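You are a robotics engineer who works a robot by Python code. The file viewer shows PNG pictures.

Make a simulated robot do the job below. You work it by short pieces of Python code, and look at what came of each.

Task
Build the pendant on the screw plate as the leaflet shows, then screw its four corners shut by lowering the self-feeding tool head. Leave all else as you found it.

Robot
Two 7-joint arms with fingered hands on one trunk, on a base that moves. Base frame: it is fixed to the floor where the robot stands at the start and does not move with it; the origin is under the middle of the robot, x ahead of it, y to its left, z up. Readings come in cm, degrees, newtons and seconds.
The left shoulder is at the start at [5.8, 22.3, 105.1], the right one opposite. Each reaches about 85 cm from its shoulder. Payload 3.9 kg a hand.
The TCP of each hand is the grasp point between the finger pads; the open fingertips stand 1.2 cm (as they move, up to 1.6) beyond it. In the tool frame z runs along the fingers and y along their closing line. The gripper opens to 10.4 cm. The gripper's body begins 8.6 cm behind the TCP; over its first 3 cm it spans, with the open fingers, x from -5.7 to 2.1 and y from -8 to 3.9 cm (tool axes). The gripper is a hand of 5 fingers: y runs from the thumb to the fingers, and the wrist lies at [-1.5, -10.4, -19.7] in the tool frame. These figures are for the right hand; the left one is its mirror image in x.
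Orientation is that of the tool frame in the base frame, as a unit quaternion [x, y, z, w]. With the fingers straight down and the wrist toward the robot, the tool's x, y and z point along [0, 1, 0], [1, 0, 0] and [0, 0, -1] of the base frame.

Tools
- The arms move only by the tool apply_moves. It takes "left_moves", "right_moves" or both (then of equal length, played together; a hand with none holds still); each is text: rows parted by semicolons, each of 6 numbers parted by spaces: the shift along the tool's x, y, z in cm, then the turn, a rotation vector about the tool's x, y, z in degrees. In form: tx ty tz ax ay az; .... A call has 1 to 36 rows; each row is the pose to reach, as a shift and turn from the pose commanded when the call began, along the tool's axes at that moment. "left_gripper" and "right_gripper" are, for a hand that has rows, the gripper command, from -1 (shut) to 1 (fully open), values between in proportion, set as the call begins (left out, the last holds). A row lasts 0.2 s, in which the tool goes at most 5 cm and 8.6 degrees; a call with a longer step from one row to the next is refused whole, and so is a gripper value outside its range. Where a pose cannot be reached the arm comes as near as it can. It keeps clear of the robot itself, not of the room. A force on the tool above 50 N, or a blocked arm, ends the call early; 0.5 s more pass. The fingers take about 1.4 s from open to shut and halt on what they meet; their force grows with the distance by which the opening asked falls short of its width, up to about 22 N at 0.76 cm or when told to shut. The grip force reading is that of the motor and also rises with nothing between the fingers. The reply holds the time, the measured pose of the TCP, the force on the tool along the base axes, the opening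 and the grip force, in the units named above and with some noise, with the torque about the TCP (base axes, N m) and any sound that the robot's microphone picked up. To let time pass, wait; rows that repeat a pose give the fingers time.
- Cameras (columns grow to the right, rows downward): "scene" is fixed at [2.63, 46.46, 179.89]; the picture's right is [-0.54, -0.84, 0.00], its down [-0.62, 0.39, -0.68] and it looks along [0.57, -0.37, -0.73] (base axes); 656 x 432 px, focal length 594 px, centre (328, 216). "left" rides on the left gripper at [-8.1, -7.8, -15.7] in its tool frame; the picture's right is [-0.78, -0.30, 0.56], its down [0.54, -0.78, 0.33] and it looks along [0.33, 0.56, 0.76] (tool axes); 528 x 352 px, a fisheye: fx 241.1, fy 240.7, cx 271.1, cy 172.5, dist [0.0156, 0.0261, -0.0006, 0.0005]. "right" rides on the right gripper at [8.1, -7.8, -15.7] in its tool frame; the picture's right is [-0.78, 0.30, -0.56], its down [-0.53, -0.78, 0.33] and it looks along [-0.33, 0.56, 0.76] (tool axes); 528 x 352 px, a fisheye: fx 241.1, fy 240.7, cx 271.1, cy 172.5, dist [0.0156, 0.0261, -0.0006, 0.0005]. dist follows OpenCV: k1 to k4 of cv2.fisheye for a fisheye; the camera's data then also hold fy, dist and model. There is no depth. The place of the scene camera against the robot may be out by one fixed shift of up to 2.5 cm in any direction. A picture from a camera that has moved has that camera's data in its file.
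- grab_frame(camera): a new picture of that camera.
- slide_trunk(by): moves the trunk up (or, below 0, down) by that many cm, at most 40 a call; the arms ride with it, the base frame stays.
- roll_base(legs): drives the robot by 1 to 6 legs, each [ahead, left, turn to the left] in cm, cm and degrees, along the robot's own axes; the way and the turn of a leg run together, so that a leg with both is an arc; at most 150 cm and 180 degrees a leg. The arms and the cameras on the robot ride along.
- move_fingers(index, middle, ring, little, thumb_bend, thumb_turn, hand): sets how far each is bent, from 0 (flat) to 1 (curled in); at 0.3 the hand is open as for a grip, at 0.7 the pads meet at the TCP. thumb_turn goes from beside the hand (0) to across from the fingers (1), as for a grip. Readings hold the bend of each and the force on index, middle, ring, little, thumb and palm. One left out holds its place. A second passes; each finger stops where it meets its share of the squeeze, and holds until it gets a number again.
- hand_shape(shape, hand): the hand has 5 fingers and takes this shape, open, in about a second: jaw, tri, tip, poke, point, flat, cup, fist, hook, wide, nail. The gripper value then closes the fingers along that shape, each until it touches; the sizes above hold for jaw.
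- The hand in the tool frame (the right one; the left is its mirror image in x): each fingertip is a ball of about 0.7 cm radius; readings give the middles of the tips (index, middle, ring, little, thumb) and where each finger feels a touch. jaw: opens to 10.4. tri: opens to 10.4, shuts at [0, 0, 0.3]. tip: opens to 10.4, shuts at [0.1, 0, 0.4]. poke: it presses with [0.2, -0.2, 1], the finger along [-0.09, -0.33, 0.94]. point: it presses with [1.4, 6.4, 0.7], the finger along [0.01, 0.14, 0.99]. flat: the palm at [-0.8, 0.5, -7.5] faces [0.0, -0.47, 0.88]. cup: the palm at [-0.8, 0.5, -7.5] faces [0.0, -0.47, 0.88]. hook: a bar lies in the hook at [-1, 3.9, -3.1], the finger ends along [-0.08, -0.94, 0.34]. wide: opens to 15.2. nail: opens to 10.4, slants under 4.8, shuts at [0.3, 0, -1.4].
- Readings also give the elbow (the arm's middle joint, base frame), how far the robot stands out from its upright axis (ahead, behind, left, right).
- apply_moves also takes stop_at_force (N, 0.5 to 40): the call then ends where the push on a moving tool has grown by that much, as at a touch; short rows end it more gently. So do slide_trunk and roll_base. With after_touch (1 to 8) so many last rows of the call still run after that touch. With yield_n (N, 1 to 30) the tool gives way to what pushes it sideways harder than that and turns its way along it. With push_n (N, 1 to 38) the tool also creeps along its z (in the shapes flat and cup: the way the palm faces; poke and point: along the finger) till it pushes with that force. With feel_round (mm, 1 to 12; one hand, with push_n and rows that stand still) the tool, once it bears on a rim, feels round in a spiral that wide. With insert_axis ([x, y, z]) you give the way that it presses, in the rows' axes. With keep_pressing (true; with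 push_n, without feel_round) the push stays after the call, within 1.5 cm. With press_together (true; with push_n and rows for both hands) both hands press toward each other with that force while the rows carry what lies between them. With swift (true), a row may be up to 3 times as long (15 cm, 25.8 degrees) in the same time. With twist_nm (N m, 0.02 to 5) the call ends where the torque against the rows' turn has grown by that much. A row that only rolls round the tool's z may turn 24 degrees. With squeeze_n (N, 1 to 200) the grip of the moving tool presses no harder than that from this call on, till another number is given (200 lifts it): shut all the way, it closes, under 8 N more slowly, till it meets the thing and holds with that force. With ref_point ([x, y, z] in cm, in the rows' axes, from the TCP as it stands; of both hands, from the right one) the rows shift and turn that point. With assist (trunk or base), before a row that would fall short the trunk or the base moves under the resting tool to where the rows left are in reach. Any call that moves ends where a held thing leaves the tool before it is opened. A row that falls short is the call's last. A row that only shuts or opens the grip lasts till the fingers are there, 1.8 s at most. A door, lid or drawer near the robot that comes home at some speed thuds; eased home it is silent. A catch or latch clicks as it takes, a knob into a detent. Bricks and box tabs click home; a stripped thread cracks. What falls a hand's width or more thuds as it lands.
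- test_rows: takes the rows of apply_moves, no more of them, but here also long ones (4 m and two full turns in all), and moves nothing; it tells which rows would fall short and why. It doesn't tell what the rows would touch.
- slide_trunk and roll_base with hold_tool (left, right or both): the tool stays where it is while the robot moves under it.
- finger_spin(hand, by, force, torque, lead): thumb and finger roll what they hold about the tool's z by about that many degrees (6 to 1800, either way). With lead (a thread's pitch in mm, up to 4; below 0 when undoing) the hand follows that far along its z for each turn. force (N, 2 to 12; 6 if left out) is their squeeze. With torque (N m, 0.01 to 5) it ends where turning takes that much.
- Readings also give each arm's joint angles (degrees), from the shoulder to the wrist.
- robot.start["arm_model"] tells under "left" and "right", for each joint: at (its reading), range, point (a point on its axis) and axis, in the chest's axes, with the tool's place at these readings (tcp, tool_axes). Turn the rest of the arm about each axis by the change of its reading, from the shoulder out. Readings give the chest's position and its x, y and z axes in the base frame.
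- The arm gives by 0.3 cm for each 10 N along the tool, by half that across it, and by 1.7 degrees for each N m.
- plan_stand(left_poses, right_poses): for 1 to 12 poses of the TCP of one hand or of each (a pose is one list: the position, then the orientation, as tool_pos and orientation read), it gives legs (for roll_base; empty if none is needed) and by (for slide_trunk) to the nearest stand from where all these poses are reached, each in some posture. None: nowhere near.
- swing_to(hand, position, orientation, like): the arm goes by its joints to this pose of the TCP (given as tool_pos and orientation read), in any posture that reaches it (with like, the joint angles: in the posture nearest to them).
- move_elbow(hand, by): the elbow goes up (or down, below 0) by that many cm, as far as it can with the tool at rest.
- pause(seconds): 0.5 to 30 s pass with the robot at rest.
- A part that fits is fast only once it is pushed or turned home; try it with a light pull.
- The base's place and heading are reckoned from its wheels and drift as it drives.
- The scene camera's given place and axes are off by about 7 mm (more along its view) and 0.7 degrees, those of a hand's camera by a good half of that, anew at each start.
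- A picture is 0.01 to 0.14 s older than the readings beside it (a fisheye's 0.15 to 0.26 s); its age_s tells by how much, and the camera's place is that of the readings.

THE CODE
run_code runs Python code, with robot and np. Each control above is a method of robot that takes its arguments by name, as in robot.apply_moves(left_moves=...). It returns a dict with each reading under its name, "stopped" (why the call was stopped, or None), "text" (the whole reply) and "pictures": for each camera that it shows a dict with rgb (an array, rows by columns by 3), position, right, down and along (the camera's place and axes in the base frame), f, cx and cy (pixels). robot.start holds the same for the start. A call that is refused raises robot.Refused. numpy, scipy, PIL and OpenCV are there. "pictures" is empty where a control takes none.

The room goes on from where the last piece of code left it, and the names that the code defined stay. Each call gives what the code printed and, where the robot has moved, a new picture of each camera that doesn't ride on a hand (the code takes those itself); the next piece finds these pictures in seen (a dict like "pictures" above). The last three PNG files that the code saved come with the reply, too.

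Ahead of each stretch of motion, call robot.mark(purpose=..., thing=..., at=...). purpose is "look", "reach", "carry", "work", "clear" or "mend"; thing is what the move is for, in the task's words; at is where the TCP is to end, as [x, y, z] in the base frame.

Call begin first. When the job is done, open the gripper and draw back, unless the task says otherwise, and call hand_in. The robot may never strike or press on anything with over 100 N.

Request:
begin()

```text
The code runs in /workdir/runs/start0.
time: 0.0
left_tool_pos: [48.49, 35.49, 94.5]
left_orientation: [0.707, 0.707, -0.001, 0.0]
left_contact_force: [0.2, -0.2, 0.2]
left_ft_torque: [0.01, -0.01, -0.03]
left_grip_width: 10.36
left_grasp_force: 0.2
left_shape: jaw
left_bend: [0.3, 0.3, 0.3, 0.3, 0.3, 0.97]
left_finger forces: [0.0, 0.0, 0.0, 0.0, 0.0, 0.0]
left_fingertips: [[-0.56, 5.83, 0.27], [1.02, 5.87, 0.4], [2.75, 6.01, 0.0], [4.28, 5.65, -1.91], [0.04, -5.92, 0.22]]
left_joint angles: [52.7, 48.6, -3.2, 116.7, 53.3, -110.6, 23.3]
left_elbow: [22.21, 46.77, 90.67]
right_tool_pos: [55.48, -7.98, 102.16]
right_orientation: [0.707, 0.707, -0.001, -0.001]
right_contact_force: [1.0, 0.1, -1.3]
right_ft_torque: [0.01, 0.01, 0.01]
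right_grip_width: 10.35
right_grasp_force: 0.2
right_shape: jaw
right_bend: [0.3, 0.3, 0.3, 0.3, 0.3, 0.97]
right_finger forces: [0.0, 0.0, 0.0, 0.0, 0.0, 0.0]
right_fingertips: [[0.48, 5.82, 0.34], [-1.17, 5.89, 0.42], [-2.78, 5.98, -0.01], [-4.23, 5.64, -1.85], [0.01, -5.92, 0.22]]
right_joint angles: [104.3, 26.2, -64.8, 98.0, -117.7, 102.2, -117.6]
right_elbow: [35.61, -35.12, 108.54]
trunk travel left (down, up): [-17.5, 21.6]
robot x, y, heading: [-0.18, 0.23, 0.3]
stands out: [63.1, 42.3, 54.7, 42.4]
chest position: [2.17, 0.13, 105.73]
chest axes: [[0.9857, -0.0002, -0.1686], [0.0, 1.0, -0.0011], [0.1686, 0.0011, 0.9857]]
at 0 s; pictures: scene
```

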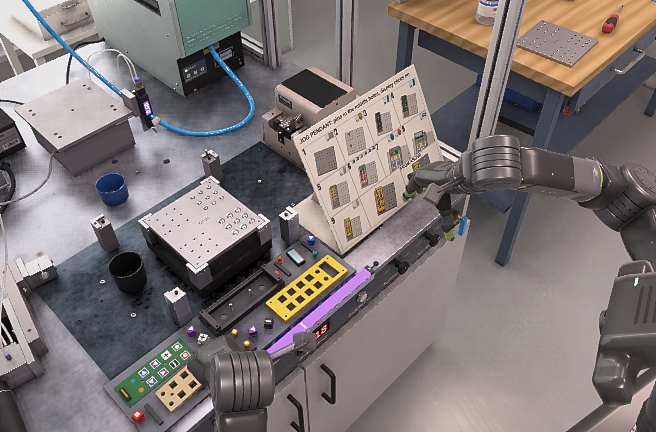

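```python
from PIL import Image
import json, os
print(robot.start.keys())
print(robot.start['arm_model'])
def save(p, name, scale=2):
    im=Image.fromarray(p['rgb']); im=im.resize((im.width*scale, im.height*scale), Image.LANCZOS); im.save(name)
P={}
for c in ['scene','left','right']:
    r=robot.grab_frame(camera=c)
    print(r.keys())
    p=r['pictures'][c]; P[c]=p
    print({k:v for k,v in p.items() if k!='rgb'})
    save(p,c+'.png',3 if c!='scene' else 3)
```

```text
dict_keys(['stopped', 'text', 'time', 'left_tool_pos', 'left_orientation', 'left_contact_force', 'left_ft_torque', 'left_grip_width', 'left_grasp_force', 'left_shape', 'left_bend', 'left_finger forces', 'left_fingertips', 'left_joint angles', 'left_elbow', 'right_tool_pos', 'right_orientation', 'right_contact_force', 'right_ft_torque', 'right_grip_width', 'right_grasp_force', 'right_shape', 'right_bend', 'right_finger forces', 'right_fingertips', 'right_joint angles', 'right_elbow', 'trunk travel left (down, up)', 'robot x, y, heading', 'stands out', 'chest position', 'chest axes', 'pictures', 'arm_model'])
{'left': {'at': [52.65, 48.55, -3.17, 116.72, 53.28, -110.65, 23.27], 'range': [[-66.0, 170.0], [-23.0, 147.0], [-147.0, 147.0], [2.0, 144.0], [-164.0, 164.0], [-115.0, 115.0], [-172.0, 172.0]], 'point': [[3.77, 15.24, 0.05], [3.77, 22.19, 0.06], [8.95, 29.56, -3.87], [22.3, 46.69, -11.49], [27.03, 44.41, -3.12], [33.86, 36.78, 14.72], [37.87, 36.79, 10.95]], 'axis': [[0.0002, -1.0, -0.0011], [0.6049, -0.0008, 0.7963], [-0.527, -0.7501, 0.3996], [0.5626, -0.6603, -0.4975], [-0.332, 0.3707, -0.8674], [-0.2705, -0.9184, -0.2889], [-0.7285, -0.0009, 0.685]], 'slides': [False, False, False, False, False, False, False], 'tcp': [47.5, 35.31, -2.95], 'tool_axes': [[-0.0002, 1.0, 0.0011], [0.9855, 0.0, 0.1696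], [0.1696, 0.0011, -0.9855]]}, 'right': {'at': [104.31, 26.17, -64.84, 98.03, -117.74, 102.19, -117.63], 'range': [[-66.0, 170.0], [-23.0, 147.0], [-147.0, 147.0], [2.0, 144.0], [-164.0, 164.0], [-115.0, 115.0], [-172.0, 172.0]], 'point': [[3.77, -15.47, 0.02], [3.77, -22.42, 0.01], [12.32, -26.76, 2.2], [32.81, -35.25, 8.34], [36.13, -27.52, 13.54], [39.34, -9.72, 23.32], [43.35, -9.72, 19.56]], 'axis': [[0.0002, -1.0, -0.0011], [0.2491, 0.0011, -0.9685], [0.8693, -0.4411, 0.2231], [-0.407, -0.3826, 0.8294], [0.1564, 0.8655, 0.476], [-0.607, 0.4643, -0.6449], [0.7286, 0.0011, -0.685]], 'slides': [False, False, False, False, False, False, False], 'tcp': [52.98, -8.2, 5.66], 'tool_axes': [[-0.0003, 1.0, 0.0013], [0.9855, 0.0001, 0.1696], [0.1696, 0.0013, -0.9855]]}}
dict_keys(['stopped', 'text', 'taken', 'pictures'])
{'position': array([  2.63,  46.46, 179.89]), 'right': array([-0.5374, -0.8433,  0.    ]), 'down': array([-0.6187,  0.3943, -0.6795]), 'along': array([ 0.573 , -0.3652, -0.7337]), 'f': 593.5, 'cx': 328.0, 'cy': 216.0, 'age_s': 0.036}
dict_keys(['stopped', 'text', 'taken', 'pictures'])
{'position': array([ 40.84,  27.36, 110.3 ]), 'right': array([-0.2957, -0.777 , -0.5557]), 'down': array([-0.7774,  0.5338, -0.3327]), 'along': array([ 0.5551,  0.3337, -0.7619]), 'f': 241.1, 'cx': 271.1, 'cy': 172.5, 'fy': 240.7, 'dist': array([ 0.0156,  0.0261, -0.0006,  0.0005]), 'model': 'fisheye', 'age_s': 0.186}
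dict_keys(['stopped', 'text', 'taken', 'pictures'])
{'position': array([4.7860e+01, 6.0000e-02, 1.1784e+02]), 'right': array([ 0.2957, -0.7754,  0.558 ]), 'down': array([-0.7762, -0.5355, -0.3327]), 'along': array([ 0.5568, -0.3348, -0.7602]), 'f': 241.1, 'cx': 271.1, 'cy': 172.5, 'fy': 240.7, 'dist': array([ 0.0156,  0.0261, -0.0006,  0.0005]), 'model': 'fisheye', 'age_s': 0.173}
at 0 s; pictures: scene.png, left.png, right.png
```

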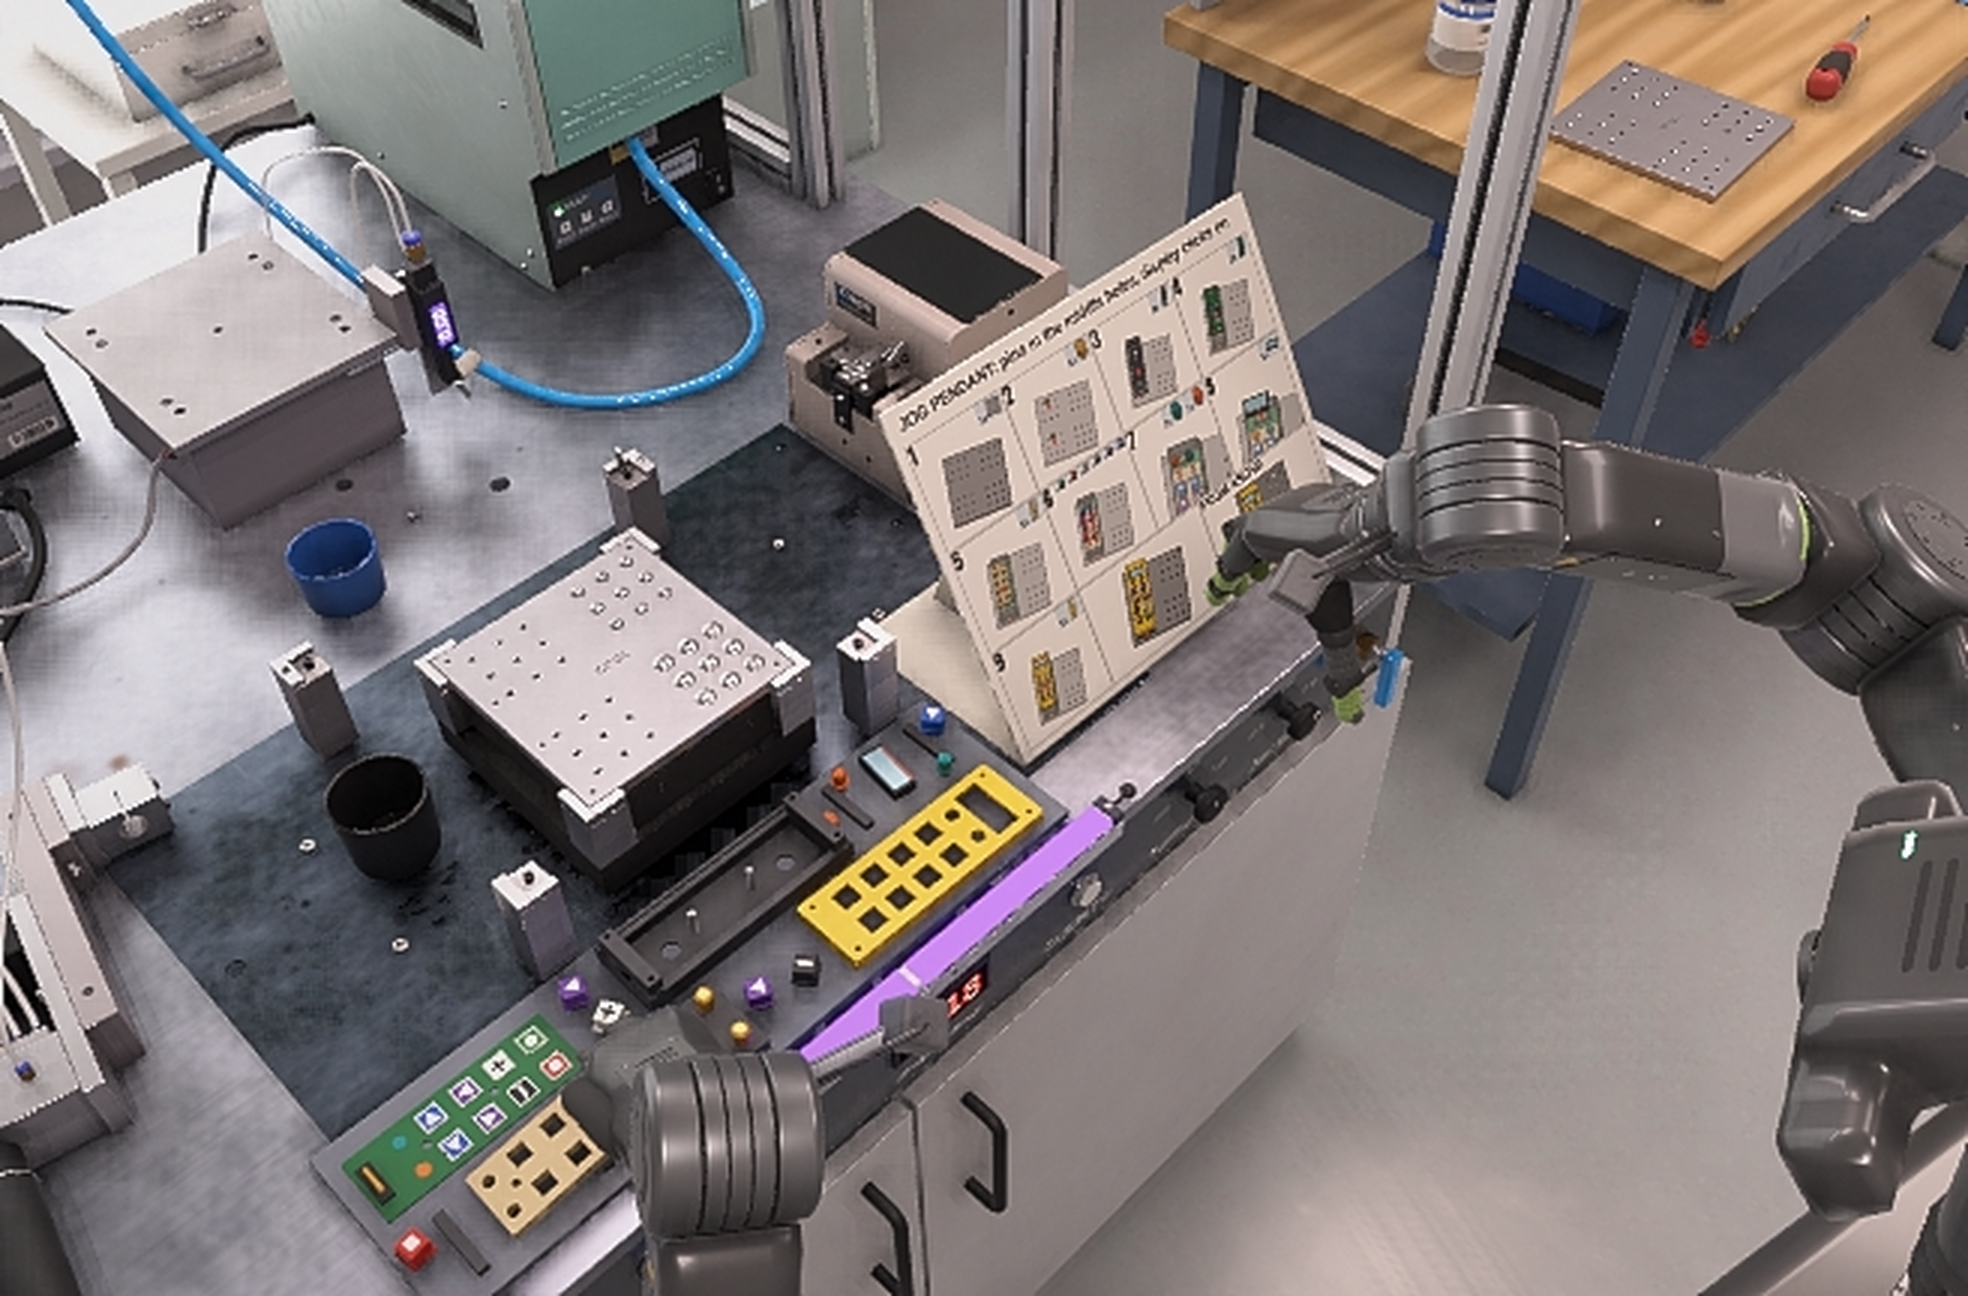

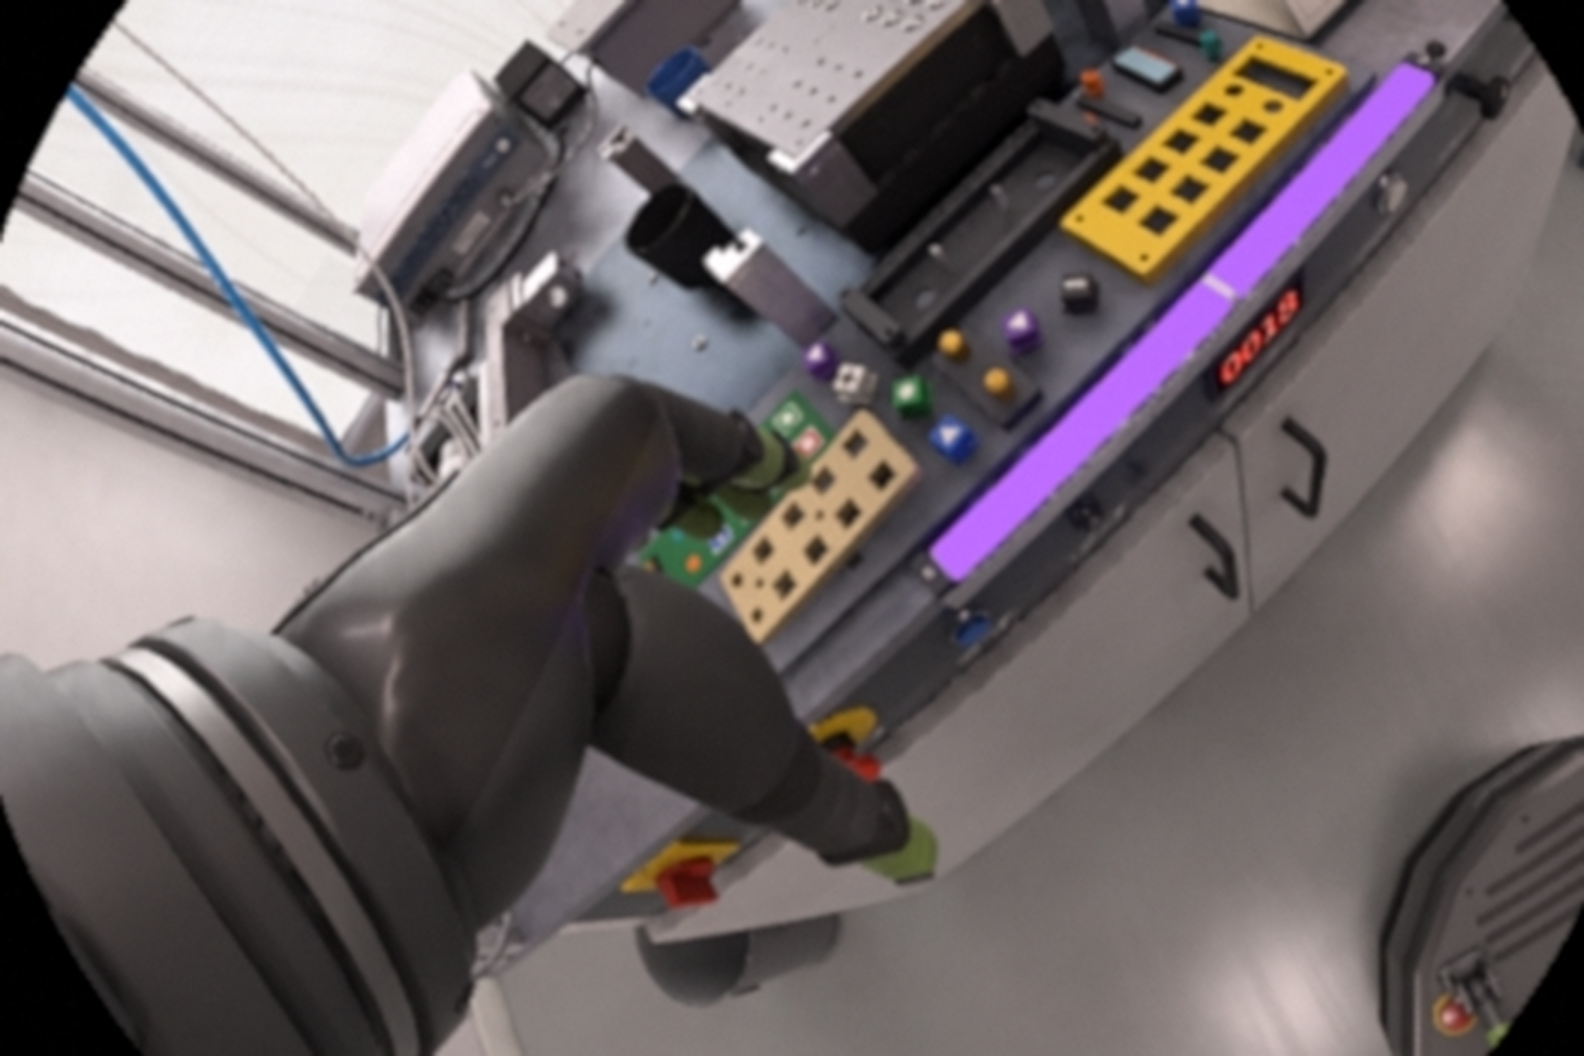

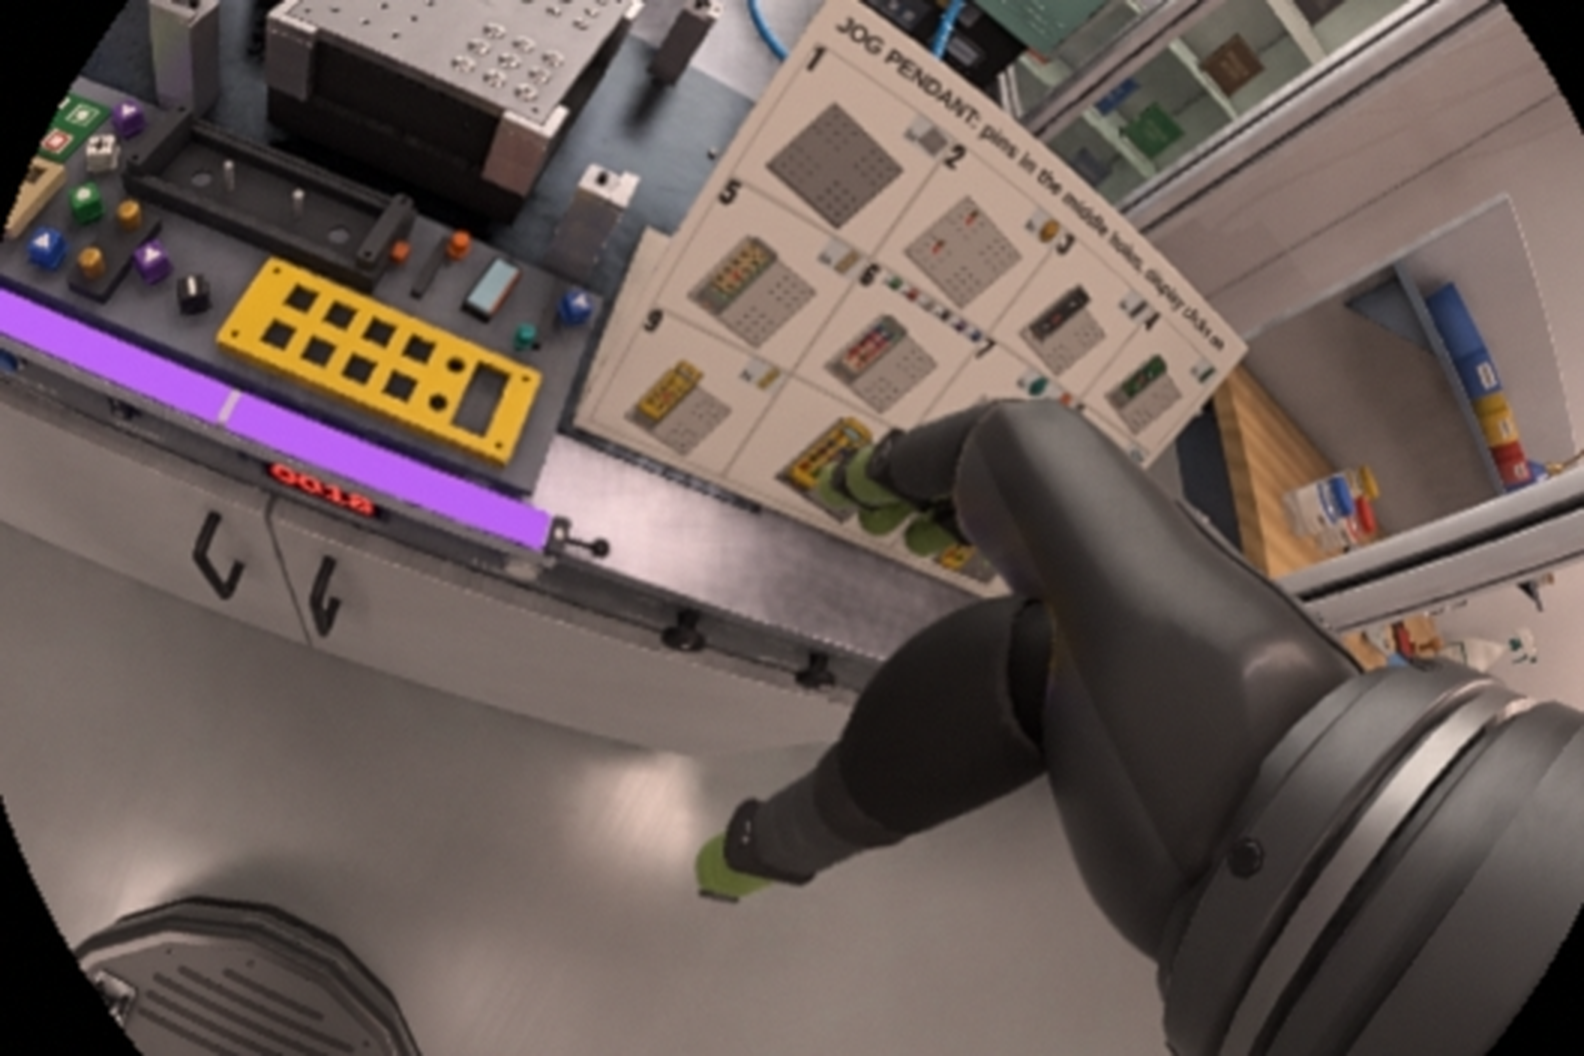

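```python
import cv2
from scipy.spatial.transform import Rotation as R
def grab(c,n=1):
    acc=None
    for i in range(n):
        p=robot.grab_frame(camera=c)['pictures'][c]
        a=p['rgb'].astype(np.float32)
        acc=a if acc is None else acc+a
    p=dict(p); p['rgb']=np.clip(acc/n,0,255).astype(np.uint8); p['rgbf']=acc/n
    return p
def crop(p,x0,y0,x1,y1,name,s=None,grid=False,gamma=1.0):
    a=p['rgbf'] if 'rgbf' in p else p['rgb'].astype(np.float32)
    a=a[y0:y1,x0:x1]
    if s is None: s=max(1,int(min(1500/(x1-x0),1200/(y1-y0))))
    a=cv2.resize(a,None,fx=s,fy=s,interpolation=cv2.INTER_CUBIC)
    a=(np.clip(a/255,0,1)**gamma*255).astype(np.uint8).copy()
    if grid:
        for x in range((x0//grid+1)*grid,x1,grid):
            X=int((x-x0+0.5)*s); cv2.line(a,(X,0),(X,10),(255,255,0),1); cv2.putText(a,str(x),(X-12,24),cv2.FONT_HERSHEY_SIMPLEX,0.45,(255,255,0),1)
        for y in range((y0//grid+1)*grid,y1,grid):
            Y=int((y-y0+0.5)*s); cv2.line(a,(0,Y),(10,Y),(255,255,0),1); cv2.putText(a,str(y),(12,Y+4),cv2.FONT_HERSHEY_SIMPLEX,0.45,(255,255,0),1)
    Image.fromarray(a).save(name); return s
import time
t=time.time()
S0=grab('scene',12); L0=grab('left',12); R0=grab('right',12)
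print(time.time()-t, robot.grab_frame(camera='scene')['text'])
crop(S0,285,55,455,265,'a.png',grid=20)
crop(S0,95,225,375,432,'b.png',grid=20)
crop(S0,0,0,280,220,'c.png',grid=20)
```

```text
15.003262042999268 taken
at 0 s; pictures: a.png, b.png, c.png
```

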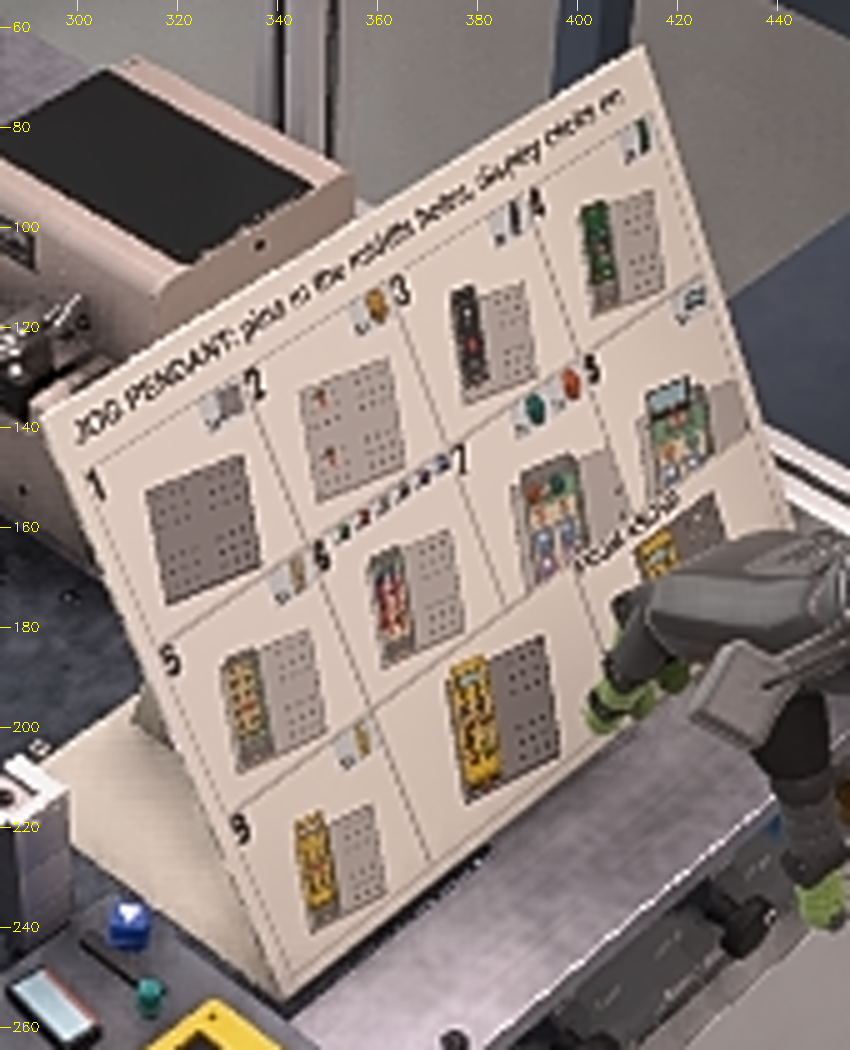

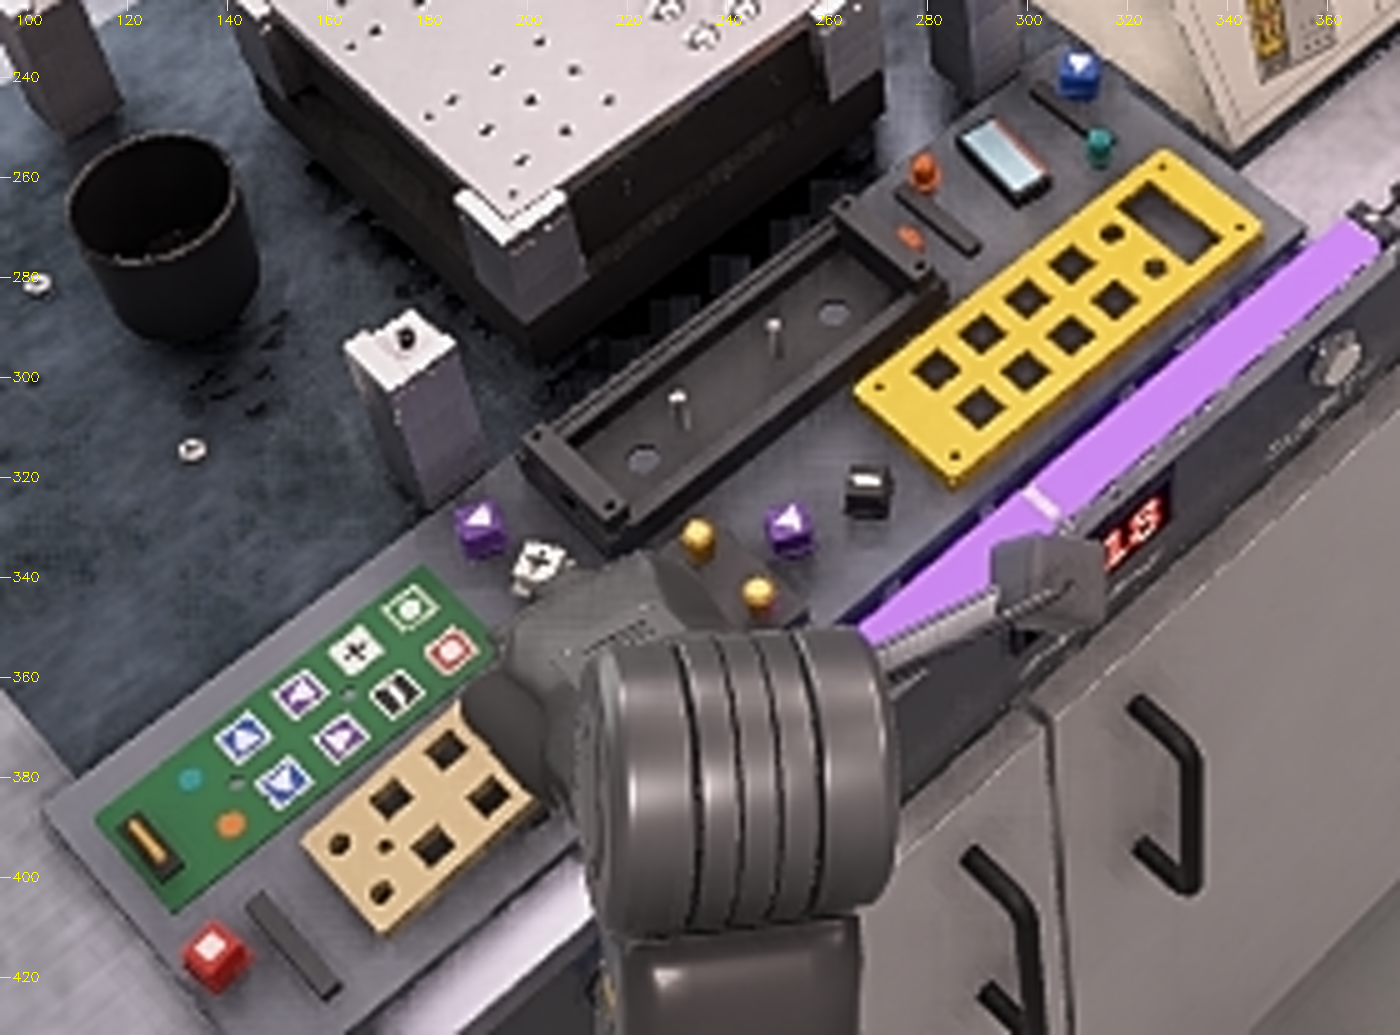

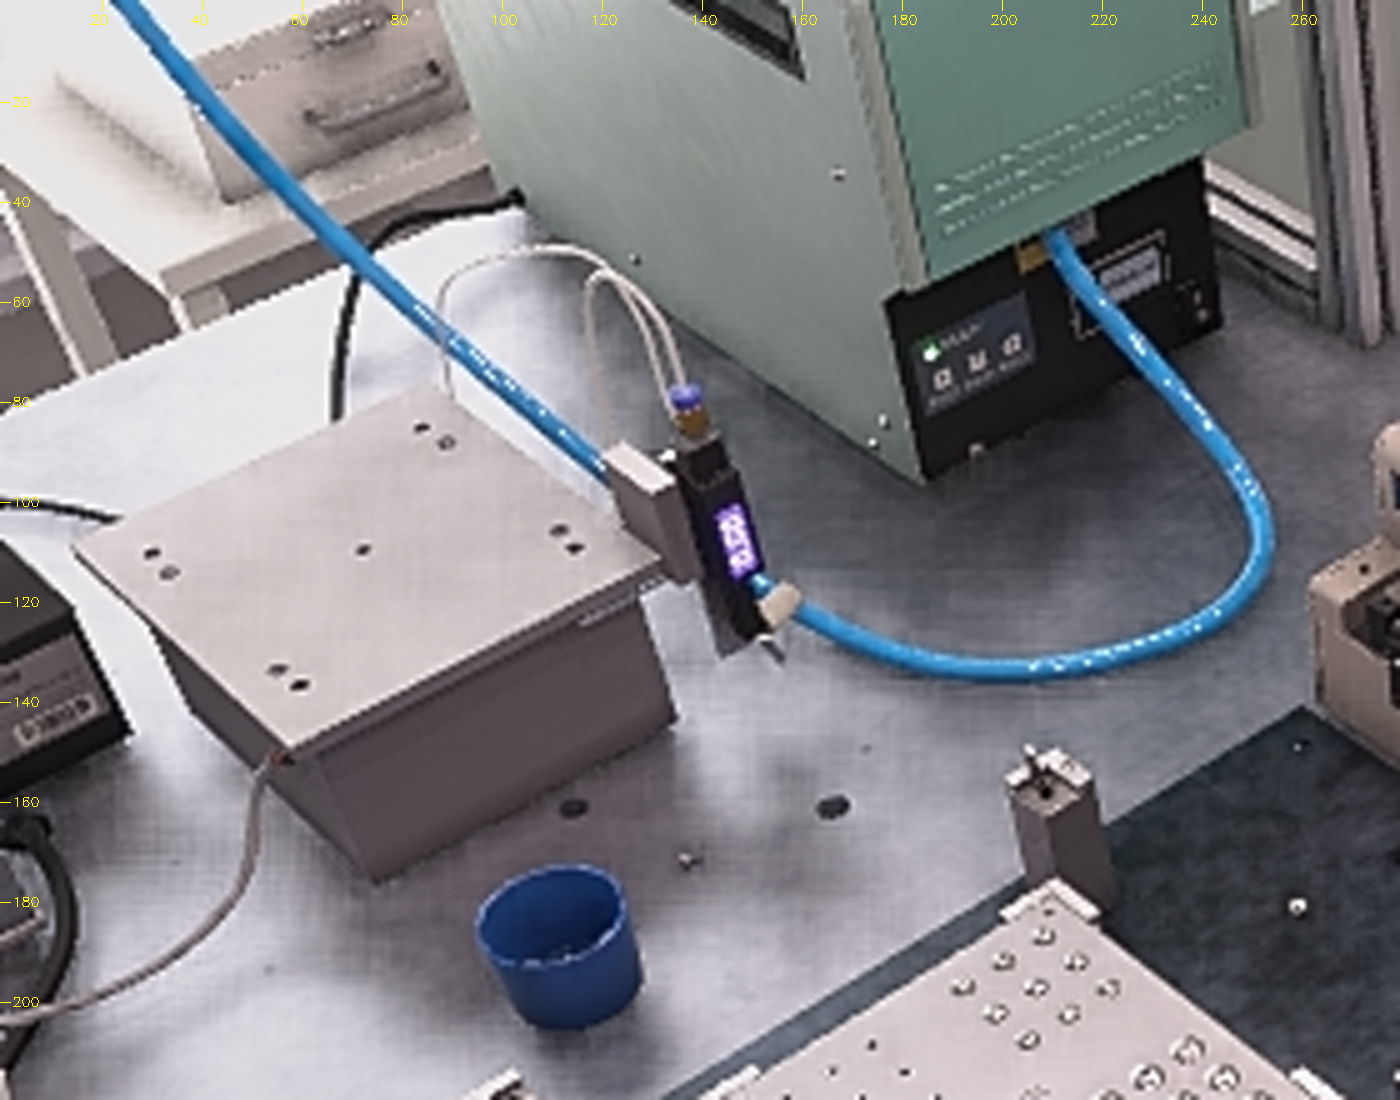

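```python
def axes(p): return np.array([p['right'],p['down'],p['along']],float)
def ray_cam(p,u,v):
    if 'dist' in p:
        x=(u-p['cx'])/p['f']; y=(v-p['cy'])/p['fy']; td=np.hypot(x,y); th=td; k=p['dist']
        for i in range(12):
            f=th*(1+k[0]*th**2+k[1]*th**4+k[2]*th**6+k[3]*th**8)-td
            df=1+3*k[0]*th**2+5*k[1]*th**4+7*k[2]*th**6+9*k[3]*th**8
            th-=f/df
        s=np.sin(th)/max(td,1e-9)
        return np.array([x*s,y*s,np.cos(th)])
    d=np.array([(u-p['cx'])/p['f'],(v-p['cy'])/p['f'],1.]); return d/np.linalg.norm(d)
def ray(p,u,v): return axes(p).T@ray_cam(p,u,v)
def proj_cam(p,c):
    c=np.asarray(c,float)
    if 'dist' in p:
        r=np.hypot(c[...,0],c[...,1]); th=np.arctan2(r,c[...,2]); k=p['dist']
        td=th*(1+k[0]*th**2+k[1]*th**4+k[2]*th**6+k[3]*th**8); s=td/np.maximum(r,1e-9)
        return np.stack([p['cx']+p['f']*c[...,0]*s,p['cy']+p['fy']*c[...,1]*s],-1)
    return np.stack([p['cx']+p['f']*c[...,0]/c[...,2],p['cy']+p['f']*c[...,1]/c[...,2]],-1)
def proj(p,X): return proj_cam(p,(np.asarray(X,float)-p['position'])@axes(p).T)
def onz(p,u,v,z):
    d=ray(p,u,v); return p['position']+d*(z-p['position'][2])/d[2]
def tri(obs):
    A=np.zeros((3,3)); b=np.zeros(3)
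    for p,u,v in obs:
        d=ray(p,u,v); M=np.eye(3)-np.outer(d,d); A+=M; b+=M@p['position']
    X=np.linalg.solve(A,b)
    return X,[np.round(proj(p,X)-[u,v],1) for p,u,v in obs]
def plane_img(p,O,ex,ey,w,h,ppc):
    xs=(np.arange(int(w*ppc))+.5)/ppc; ys=(np.arange(int(h*ppc))+.5)/ppc
    X=np.asarray(O,float)+xs[None,:,None]*np.asarray(ex,float)+ys[:,None,None]*np.asarray(ey,float)
    uv=proj(p,X).astype(np.float32)
    a=p['rgbf'] if 'rgbf' in p else p['rgb'].astype(np.float32)
    return cv2.remap(a,uv[...,0],uv[...,1],cv2.INTER_CUBIC)
def top(p,z,x0,x1,y0,y1,ppc=None,name=None,grid=1,gamma=1.0,marks=()):
    # picture: up=+x, left=+y
    if ppc is None: ppc=min(1500/(y1-y0),1200/(x1-x0))
    a=plane_img(p,[x1,y1,z],[0,-1,0],[-1,0,0],y1-y0,x1-x0,ppc)
    a=(np.clip(a/255,0,1)**gamma*255).astype(np.uint8).copy()
    if grid:
        for y in np.arange(np.ceil(y0/grid)*grid,y1,grid):
            U=int((y1-y)*ppc); cv2.line(a,(U,0),(U,8),(255,255,0),1); cv2.putText(a,'%g'%y,(U-10,22),cv2.FONT_HERSHEY_SIMPLEX,0.45,(255,255,0),1)
        for x in np.arange(np.ceil(x0/grid)*grid,x1,grid):
            V=int((x1-x)*ppc); cv2.line(a,(0,V),(8,V),(255,255,0),1); cv2.putText(a,'%g'%x,(10,V+4),cv2.FONT_HERSHEY_SIMPLEX,0.45,(255,255,0),1)
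    for m in marks:
        cv2.drawMarker(a,(int((y1-m[1])*ppc),int((x1-m[0])*ppc)),(255,0,0),cv2.MARKER_CROSS,12,1)
    if name: Image.fromarray(a).save(name)
    return a
crop(L0,200,0,480,230,'a.png',grid=20)
crop(R0,0,0,220,190,'b.png',grid=20)
crop(R0,185,0,425,205,'c.png',grid=20)
```

```text
at 0 s; pictures: a.png, b.png, c.png
```

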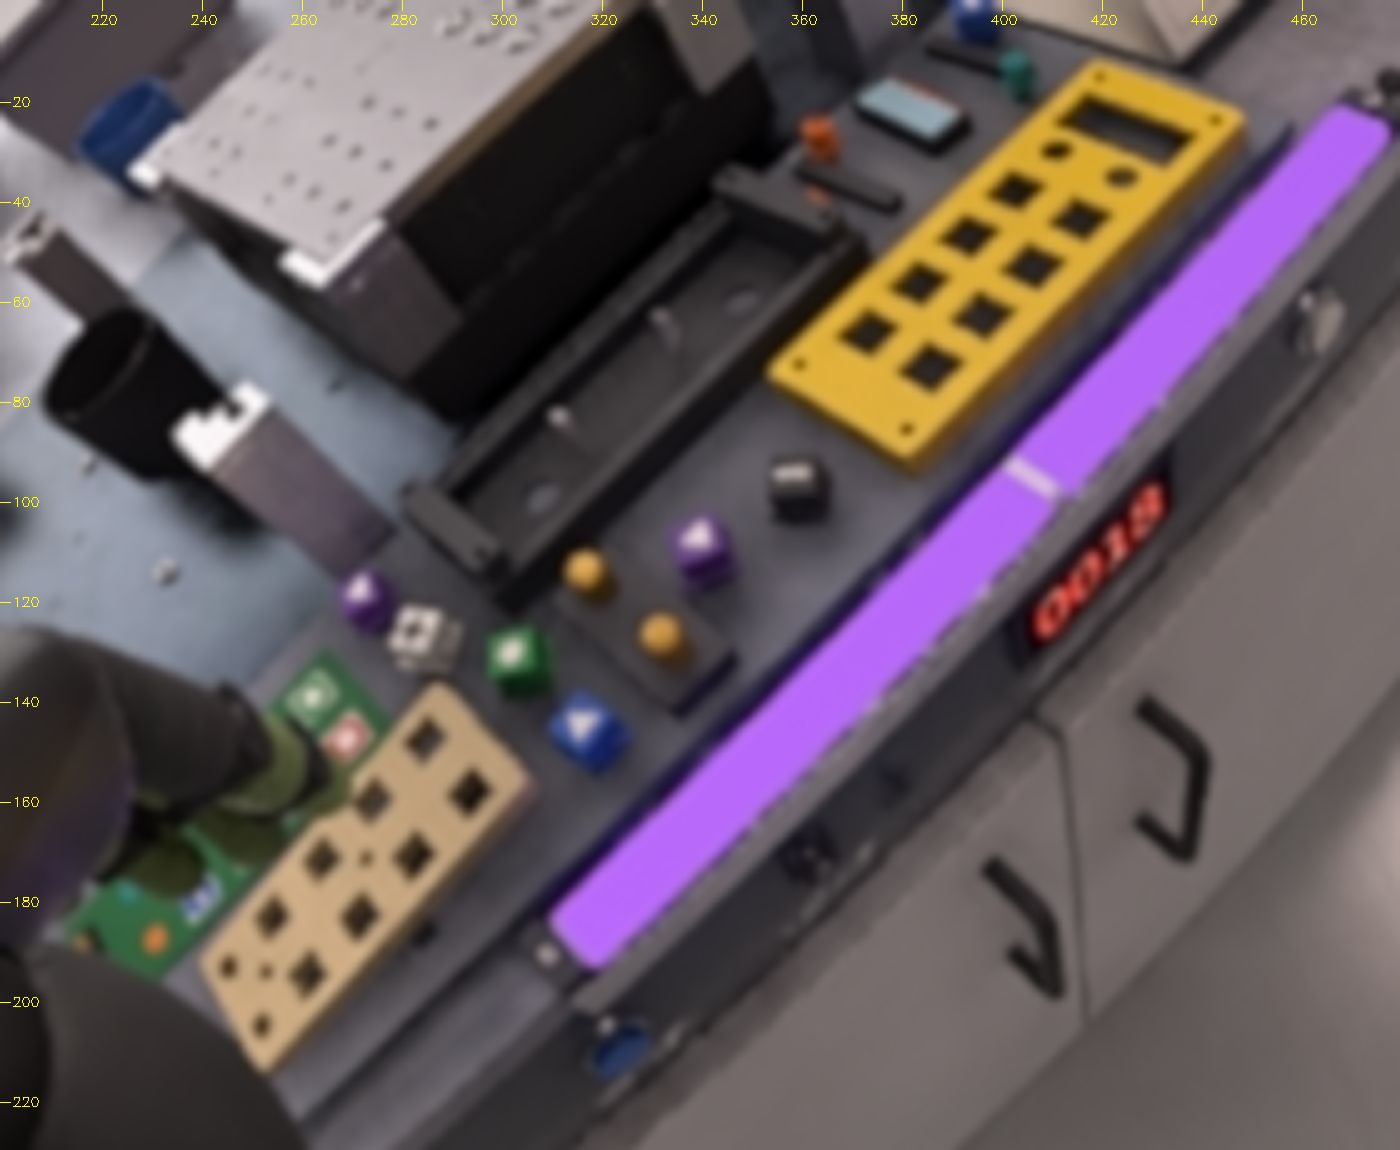

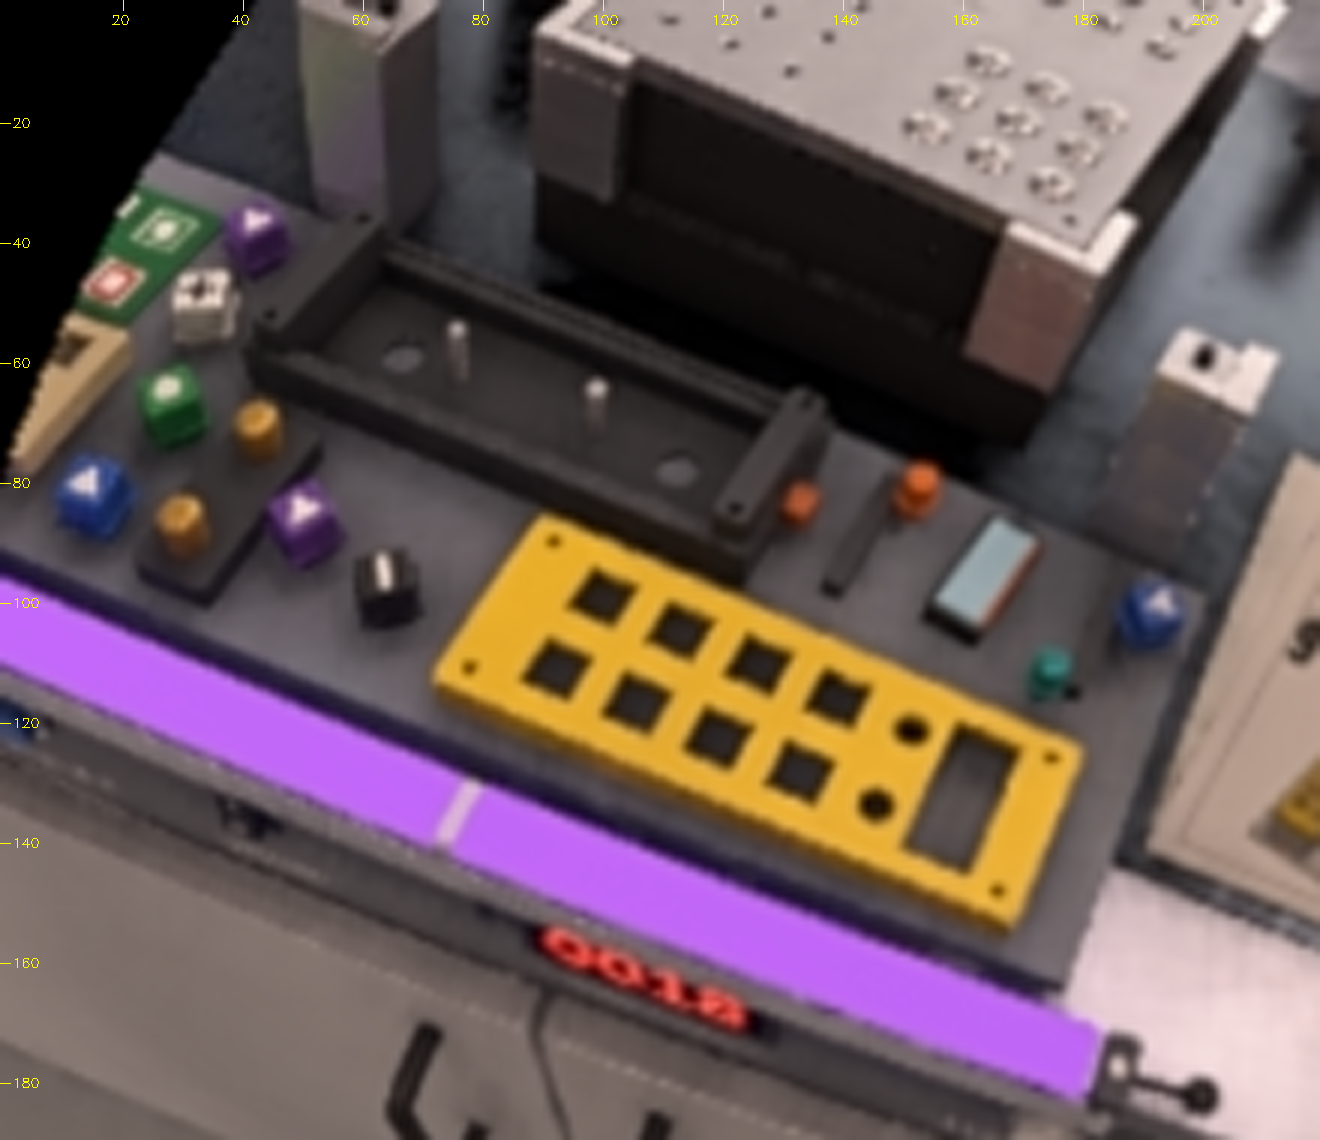

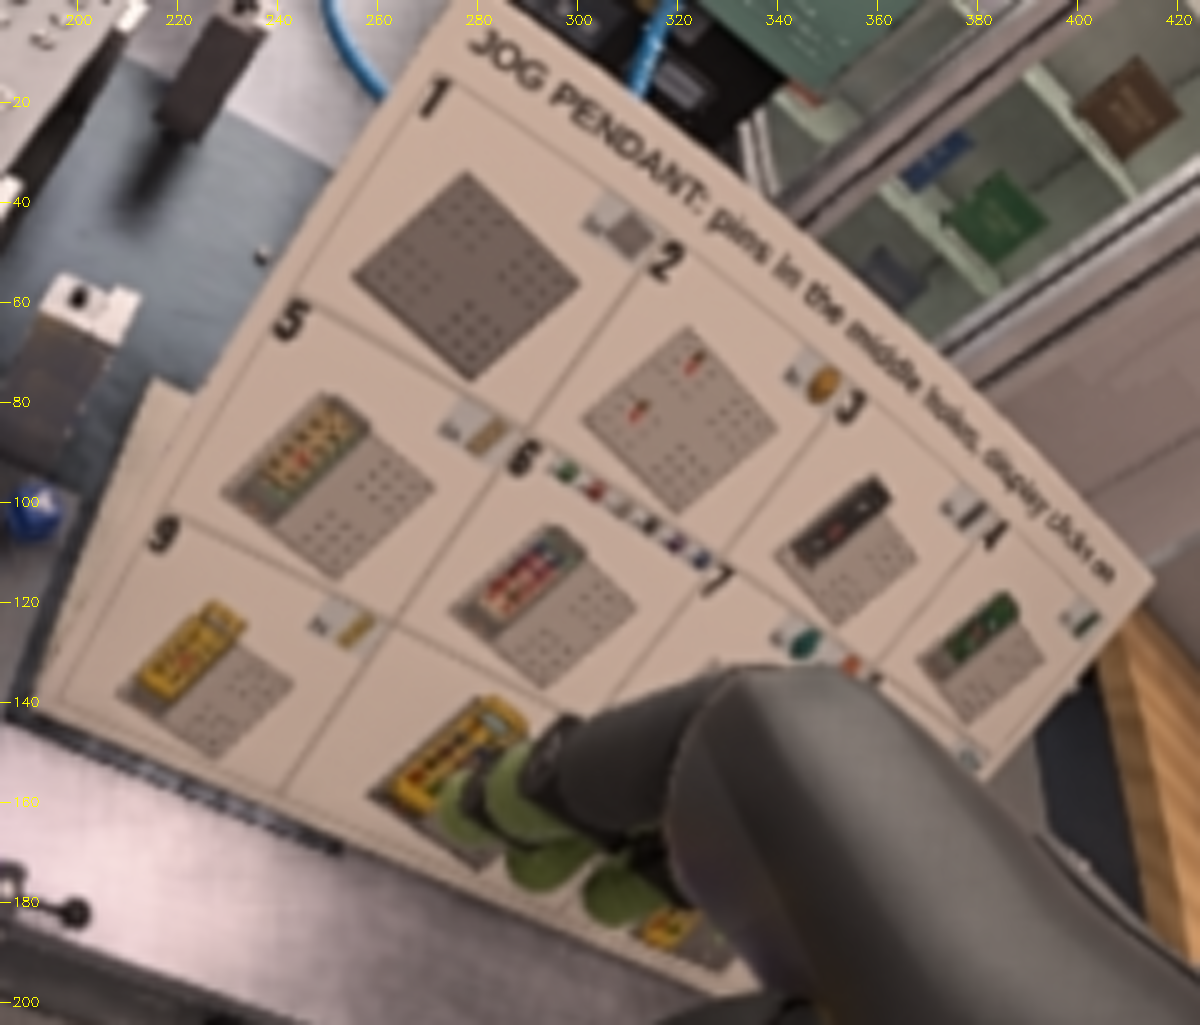

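```python
np.set_printoptions(precision=2,suppress=True,linewidth=150)
def cs(X,Y): return (95+X/5-.5,225+Y/5-.5)
def cl(X,Y): return (200+X/5-.5,Y/5-.5)
def cr(X,Y): return (X/6-.5,Y/6-.5)
F={
'covA':(cs(880,386),cl(799,364),cr(553,541)),
'covB':(cs(955,456),cl(907,429),cr(470,667)),
'covC':(cs(1164,166),cl(1101,77),cr(1051,757)),
'covD':(cs(1241,227),cl(1216,120),cr(997,890)),
'covR1':(cs(1112,234),cl(1057,150),cr(912,730)),
'covR2':(cs(1155,268),cl(1122,177),cr(876,804)),
'hp1':(cs(678,397),cl(560,417),cr(458,328)),
'hp2':(cs(774,324),cl(660,318),cr(597,388)),
'hf1':(cs(644,460),cl(542,498),cr(404,357)),
'hf2':(cs(834,313),cl(742,301),cr(677,470)),
'pin1':(cs(698,533),cl(585,568),cr(258,415)),
'pin2':(cs(758,591),cl(660,634),cr(180,510)),
'kblack':(cs(867,481),cl(793,472),cr(384,571)),
'kpurp2':(cs(790,519),cl(697,538),cr(300,511)),
'kpurp1':(cs(480,518),cl(359,590),cr(256,218)),
'kwhite':(cs(538,563),cl(416,630),cr(201,289)),
'pcbgreen':(cs(410,609),cl(312,697),cr(163,231)),
'pcbred':(cs(451,650),cl(347,738),cr(113,283)),
}
for k,(s,l,r) in F.items():
    X,e=tri([(L0,*l),(R0,*r)]); X3,e3=tri([(S0,*s),(L0,*l),(R0,*r)])
    print(k,X,e,'scene err',proj(S0,X)-s, X3)
def view(p,along,up=(0,0,1),f=300,W=900,H=700,name='v.png',gamma=1.0):
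    al=np.array(along,float); al/=np.linalg.norm(al); rt=np.cross(al,up); rt/=np.linalg.norm(rt); dn=np.cross(al,rt)
    xs=(np.arange(W)-W/2)/f; ys=(np.arange(H)-H/2)/f
    D=al+xs[None,:,None]*rt+ys[:,None,None]*dn
    uv=proj(p,p['position']+D).astype(np.float32)
    a=p['rgbf'] if 'rgbf' in p else p['rgb'].astype(np.float32)
    a=cv2.remap(a,uv[...,0],uv[...,1],cv2.INTER_CUBIC)
    a=(np.clip(a/255,0,1)**gamma*255).astype(np.uint8)
    Image.fromarray(a).save(name)
print(ray(L0,23,30),ray(L0,115,153),ray(L0,38,8),ray(L0,120,83))
view(L0,ray(L0,120,90),f=600,W=1300,H=1000,name='a.png')
crop(S0,0,190,130,432,'b.png',grid=20)
crop(S0,130,165,285,300,'c.png',grid=20)
```

```text
covA [67.22 19.71 82.35] [array([1. , 0.6]), array([ 0.2, -1.1])] scene err [-3.45 -6.62] [66.68 19.71 82.25]
covB [62.82 18.73 82.24] [array([1. , 0.7]), array([ 0.2, -1.1])] scene err [-3.24 -6.9 ] [62.4  18.76 81.97]
covC [70.52  4.19 82.39] [array([0.4, 0.2]), array([ 0.1, -0.5])] scene err [-3.26 -5.97] [69.92  4.27 82.38]
covD [66.12  3.2  82.32] [array([0.5, 0.3]), array([ 0.1, -0.5])] scene err [-3.39 -6.13] [65.65  3.23 82.14]
covR1 [68.76  7.84 82.35] [array([0.7, 0.4]), array([ 0.1, -0.7])] scene err [-3.14 -6.62] [68.19  7.91 82.25]
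covR2 [66.25  7.3  82.34] [array([0.6, 0.4]), array([ 0.1, -0.7])] scene err [-3.14 -6.36] [65.77  7.34 82.16]
hp1 [70.37 26.81 83.46] [array([0.8, 0.5]), array([ 0.1, -0.9])] scene err [-2.91 -7.25] [69.79 26.82 83.36]
hp2 [71.55 22.12 83.33] [array([1. , 0.6]), array([ 0.2, -1.1])] scene err [-3.48 -6.73] [70.87 22.09 83.35]
hf1 [69.9  28.88 81.33] [array([1.1, 0.7]), array([ 0.2, -1.2])] scene err [-3.22 -7.26] [69.32 28.87 81.22]
hf2 [72.09 19.23 81.39] [array([0.9, 0.6]), array([ 0.2, -1. ])] scene err [-3.15 -6.8 ] [71.44 19.25 81.37]
pin1 [64.52 28.9  83.31] [array([1. , 0.7]), array([ 0.2, -1.1])] scene err [-3.23 -7.68] [64.04 28.93 83.08]
pin2 [61.05 28.16 83.21] [array([1.1, 0.7]), array([ 0.2, -1.1])] scene err [-3.37 -7.37] [60.63 28.2  82.91]
kblack [63.25 22.31 83.01] [array([1.1, 0.7]), array([ 0.2, -1.2])] scene err [-3.11 -7.33] [62.81 22.36 82.73]
kpurp2 [63.24 25.69 82.96] [array([1.4, 0.9]), array([ 0.2, -1.5])] scene err [-3.28 -6.75] [62.8  25.7  82.75]
kpurp1 [69.72 35.52 83.11] [array([1.2, 0.7]), array([ 0.1, -1.3])] scene err [-2.86 -7.79] [69.18 35.53 82.94]
kwhite [66.76 34.42 83.02] [array([1.2, 0.7]), array([ 0.2, -1.2])] scene err [-2.66 -7.94] [66.3  34.48 82.76]
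pcbgreen [68.5  39.13 81.48] [array([1.6, 0.9]), array([ 0.2, -1.7])] scene err [-2.48 -7.91] [68.06 39.21 81.2 ]
pcbred [66.11 38.55 81.39] [array([1.6, 1. ]), array([ 0.2, -1.7])] scene err [-2.76 -7.93] [65.68 38.63 81.09]
[0.82 0.51 0.25] [ 0.68  0.69 -0.25] [0.86 0.44 0.25] [ 0.85  0.51 -0.15]
at 0 s; pictures: a.png, b.png, c.png
```

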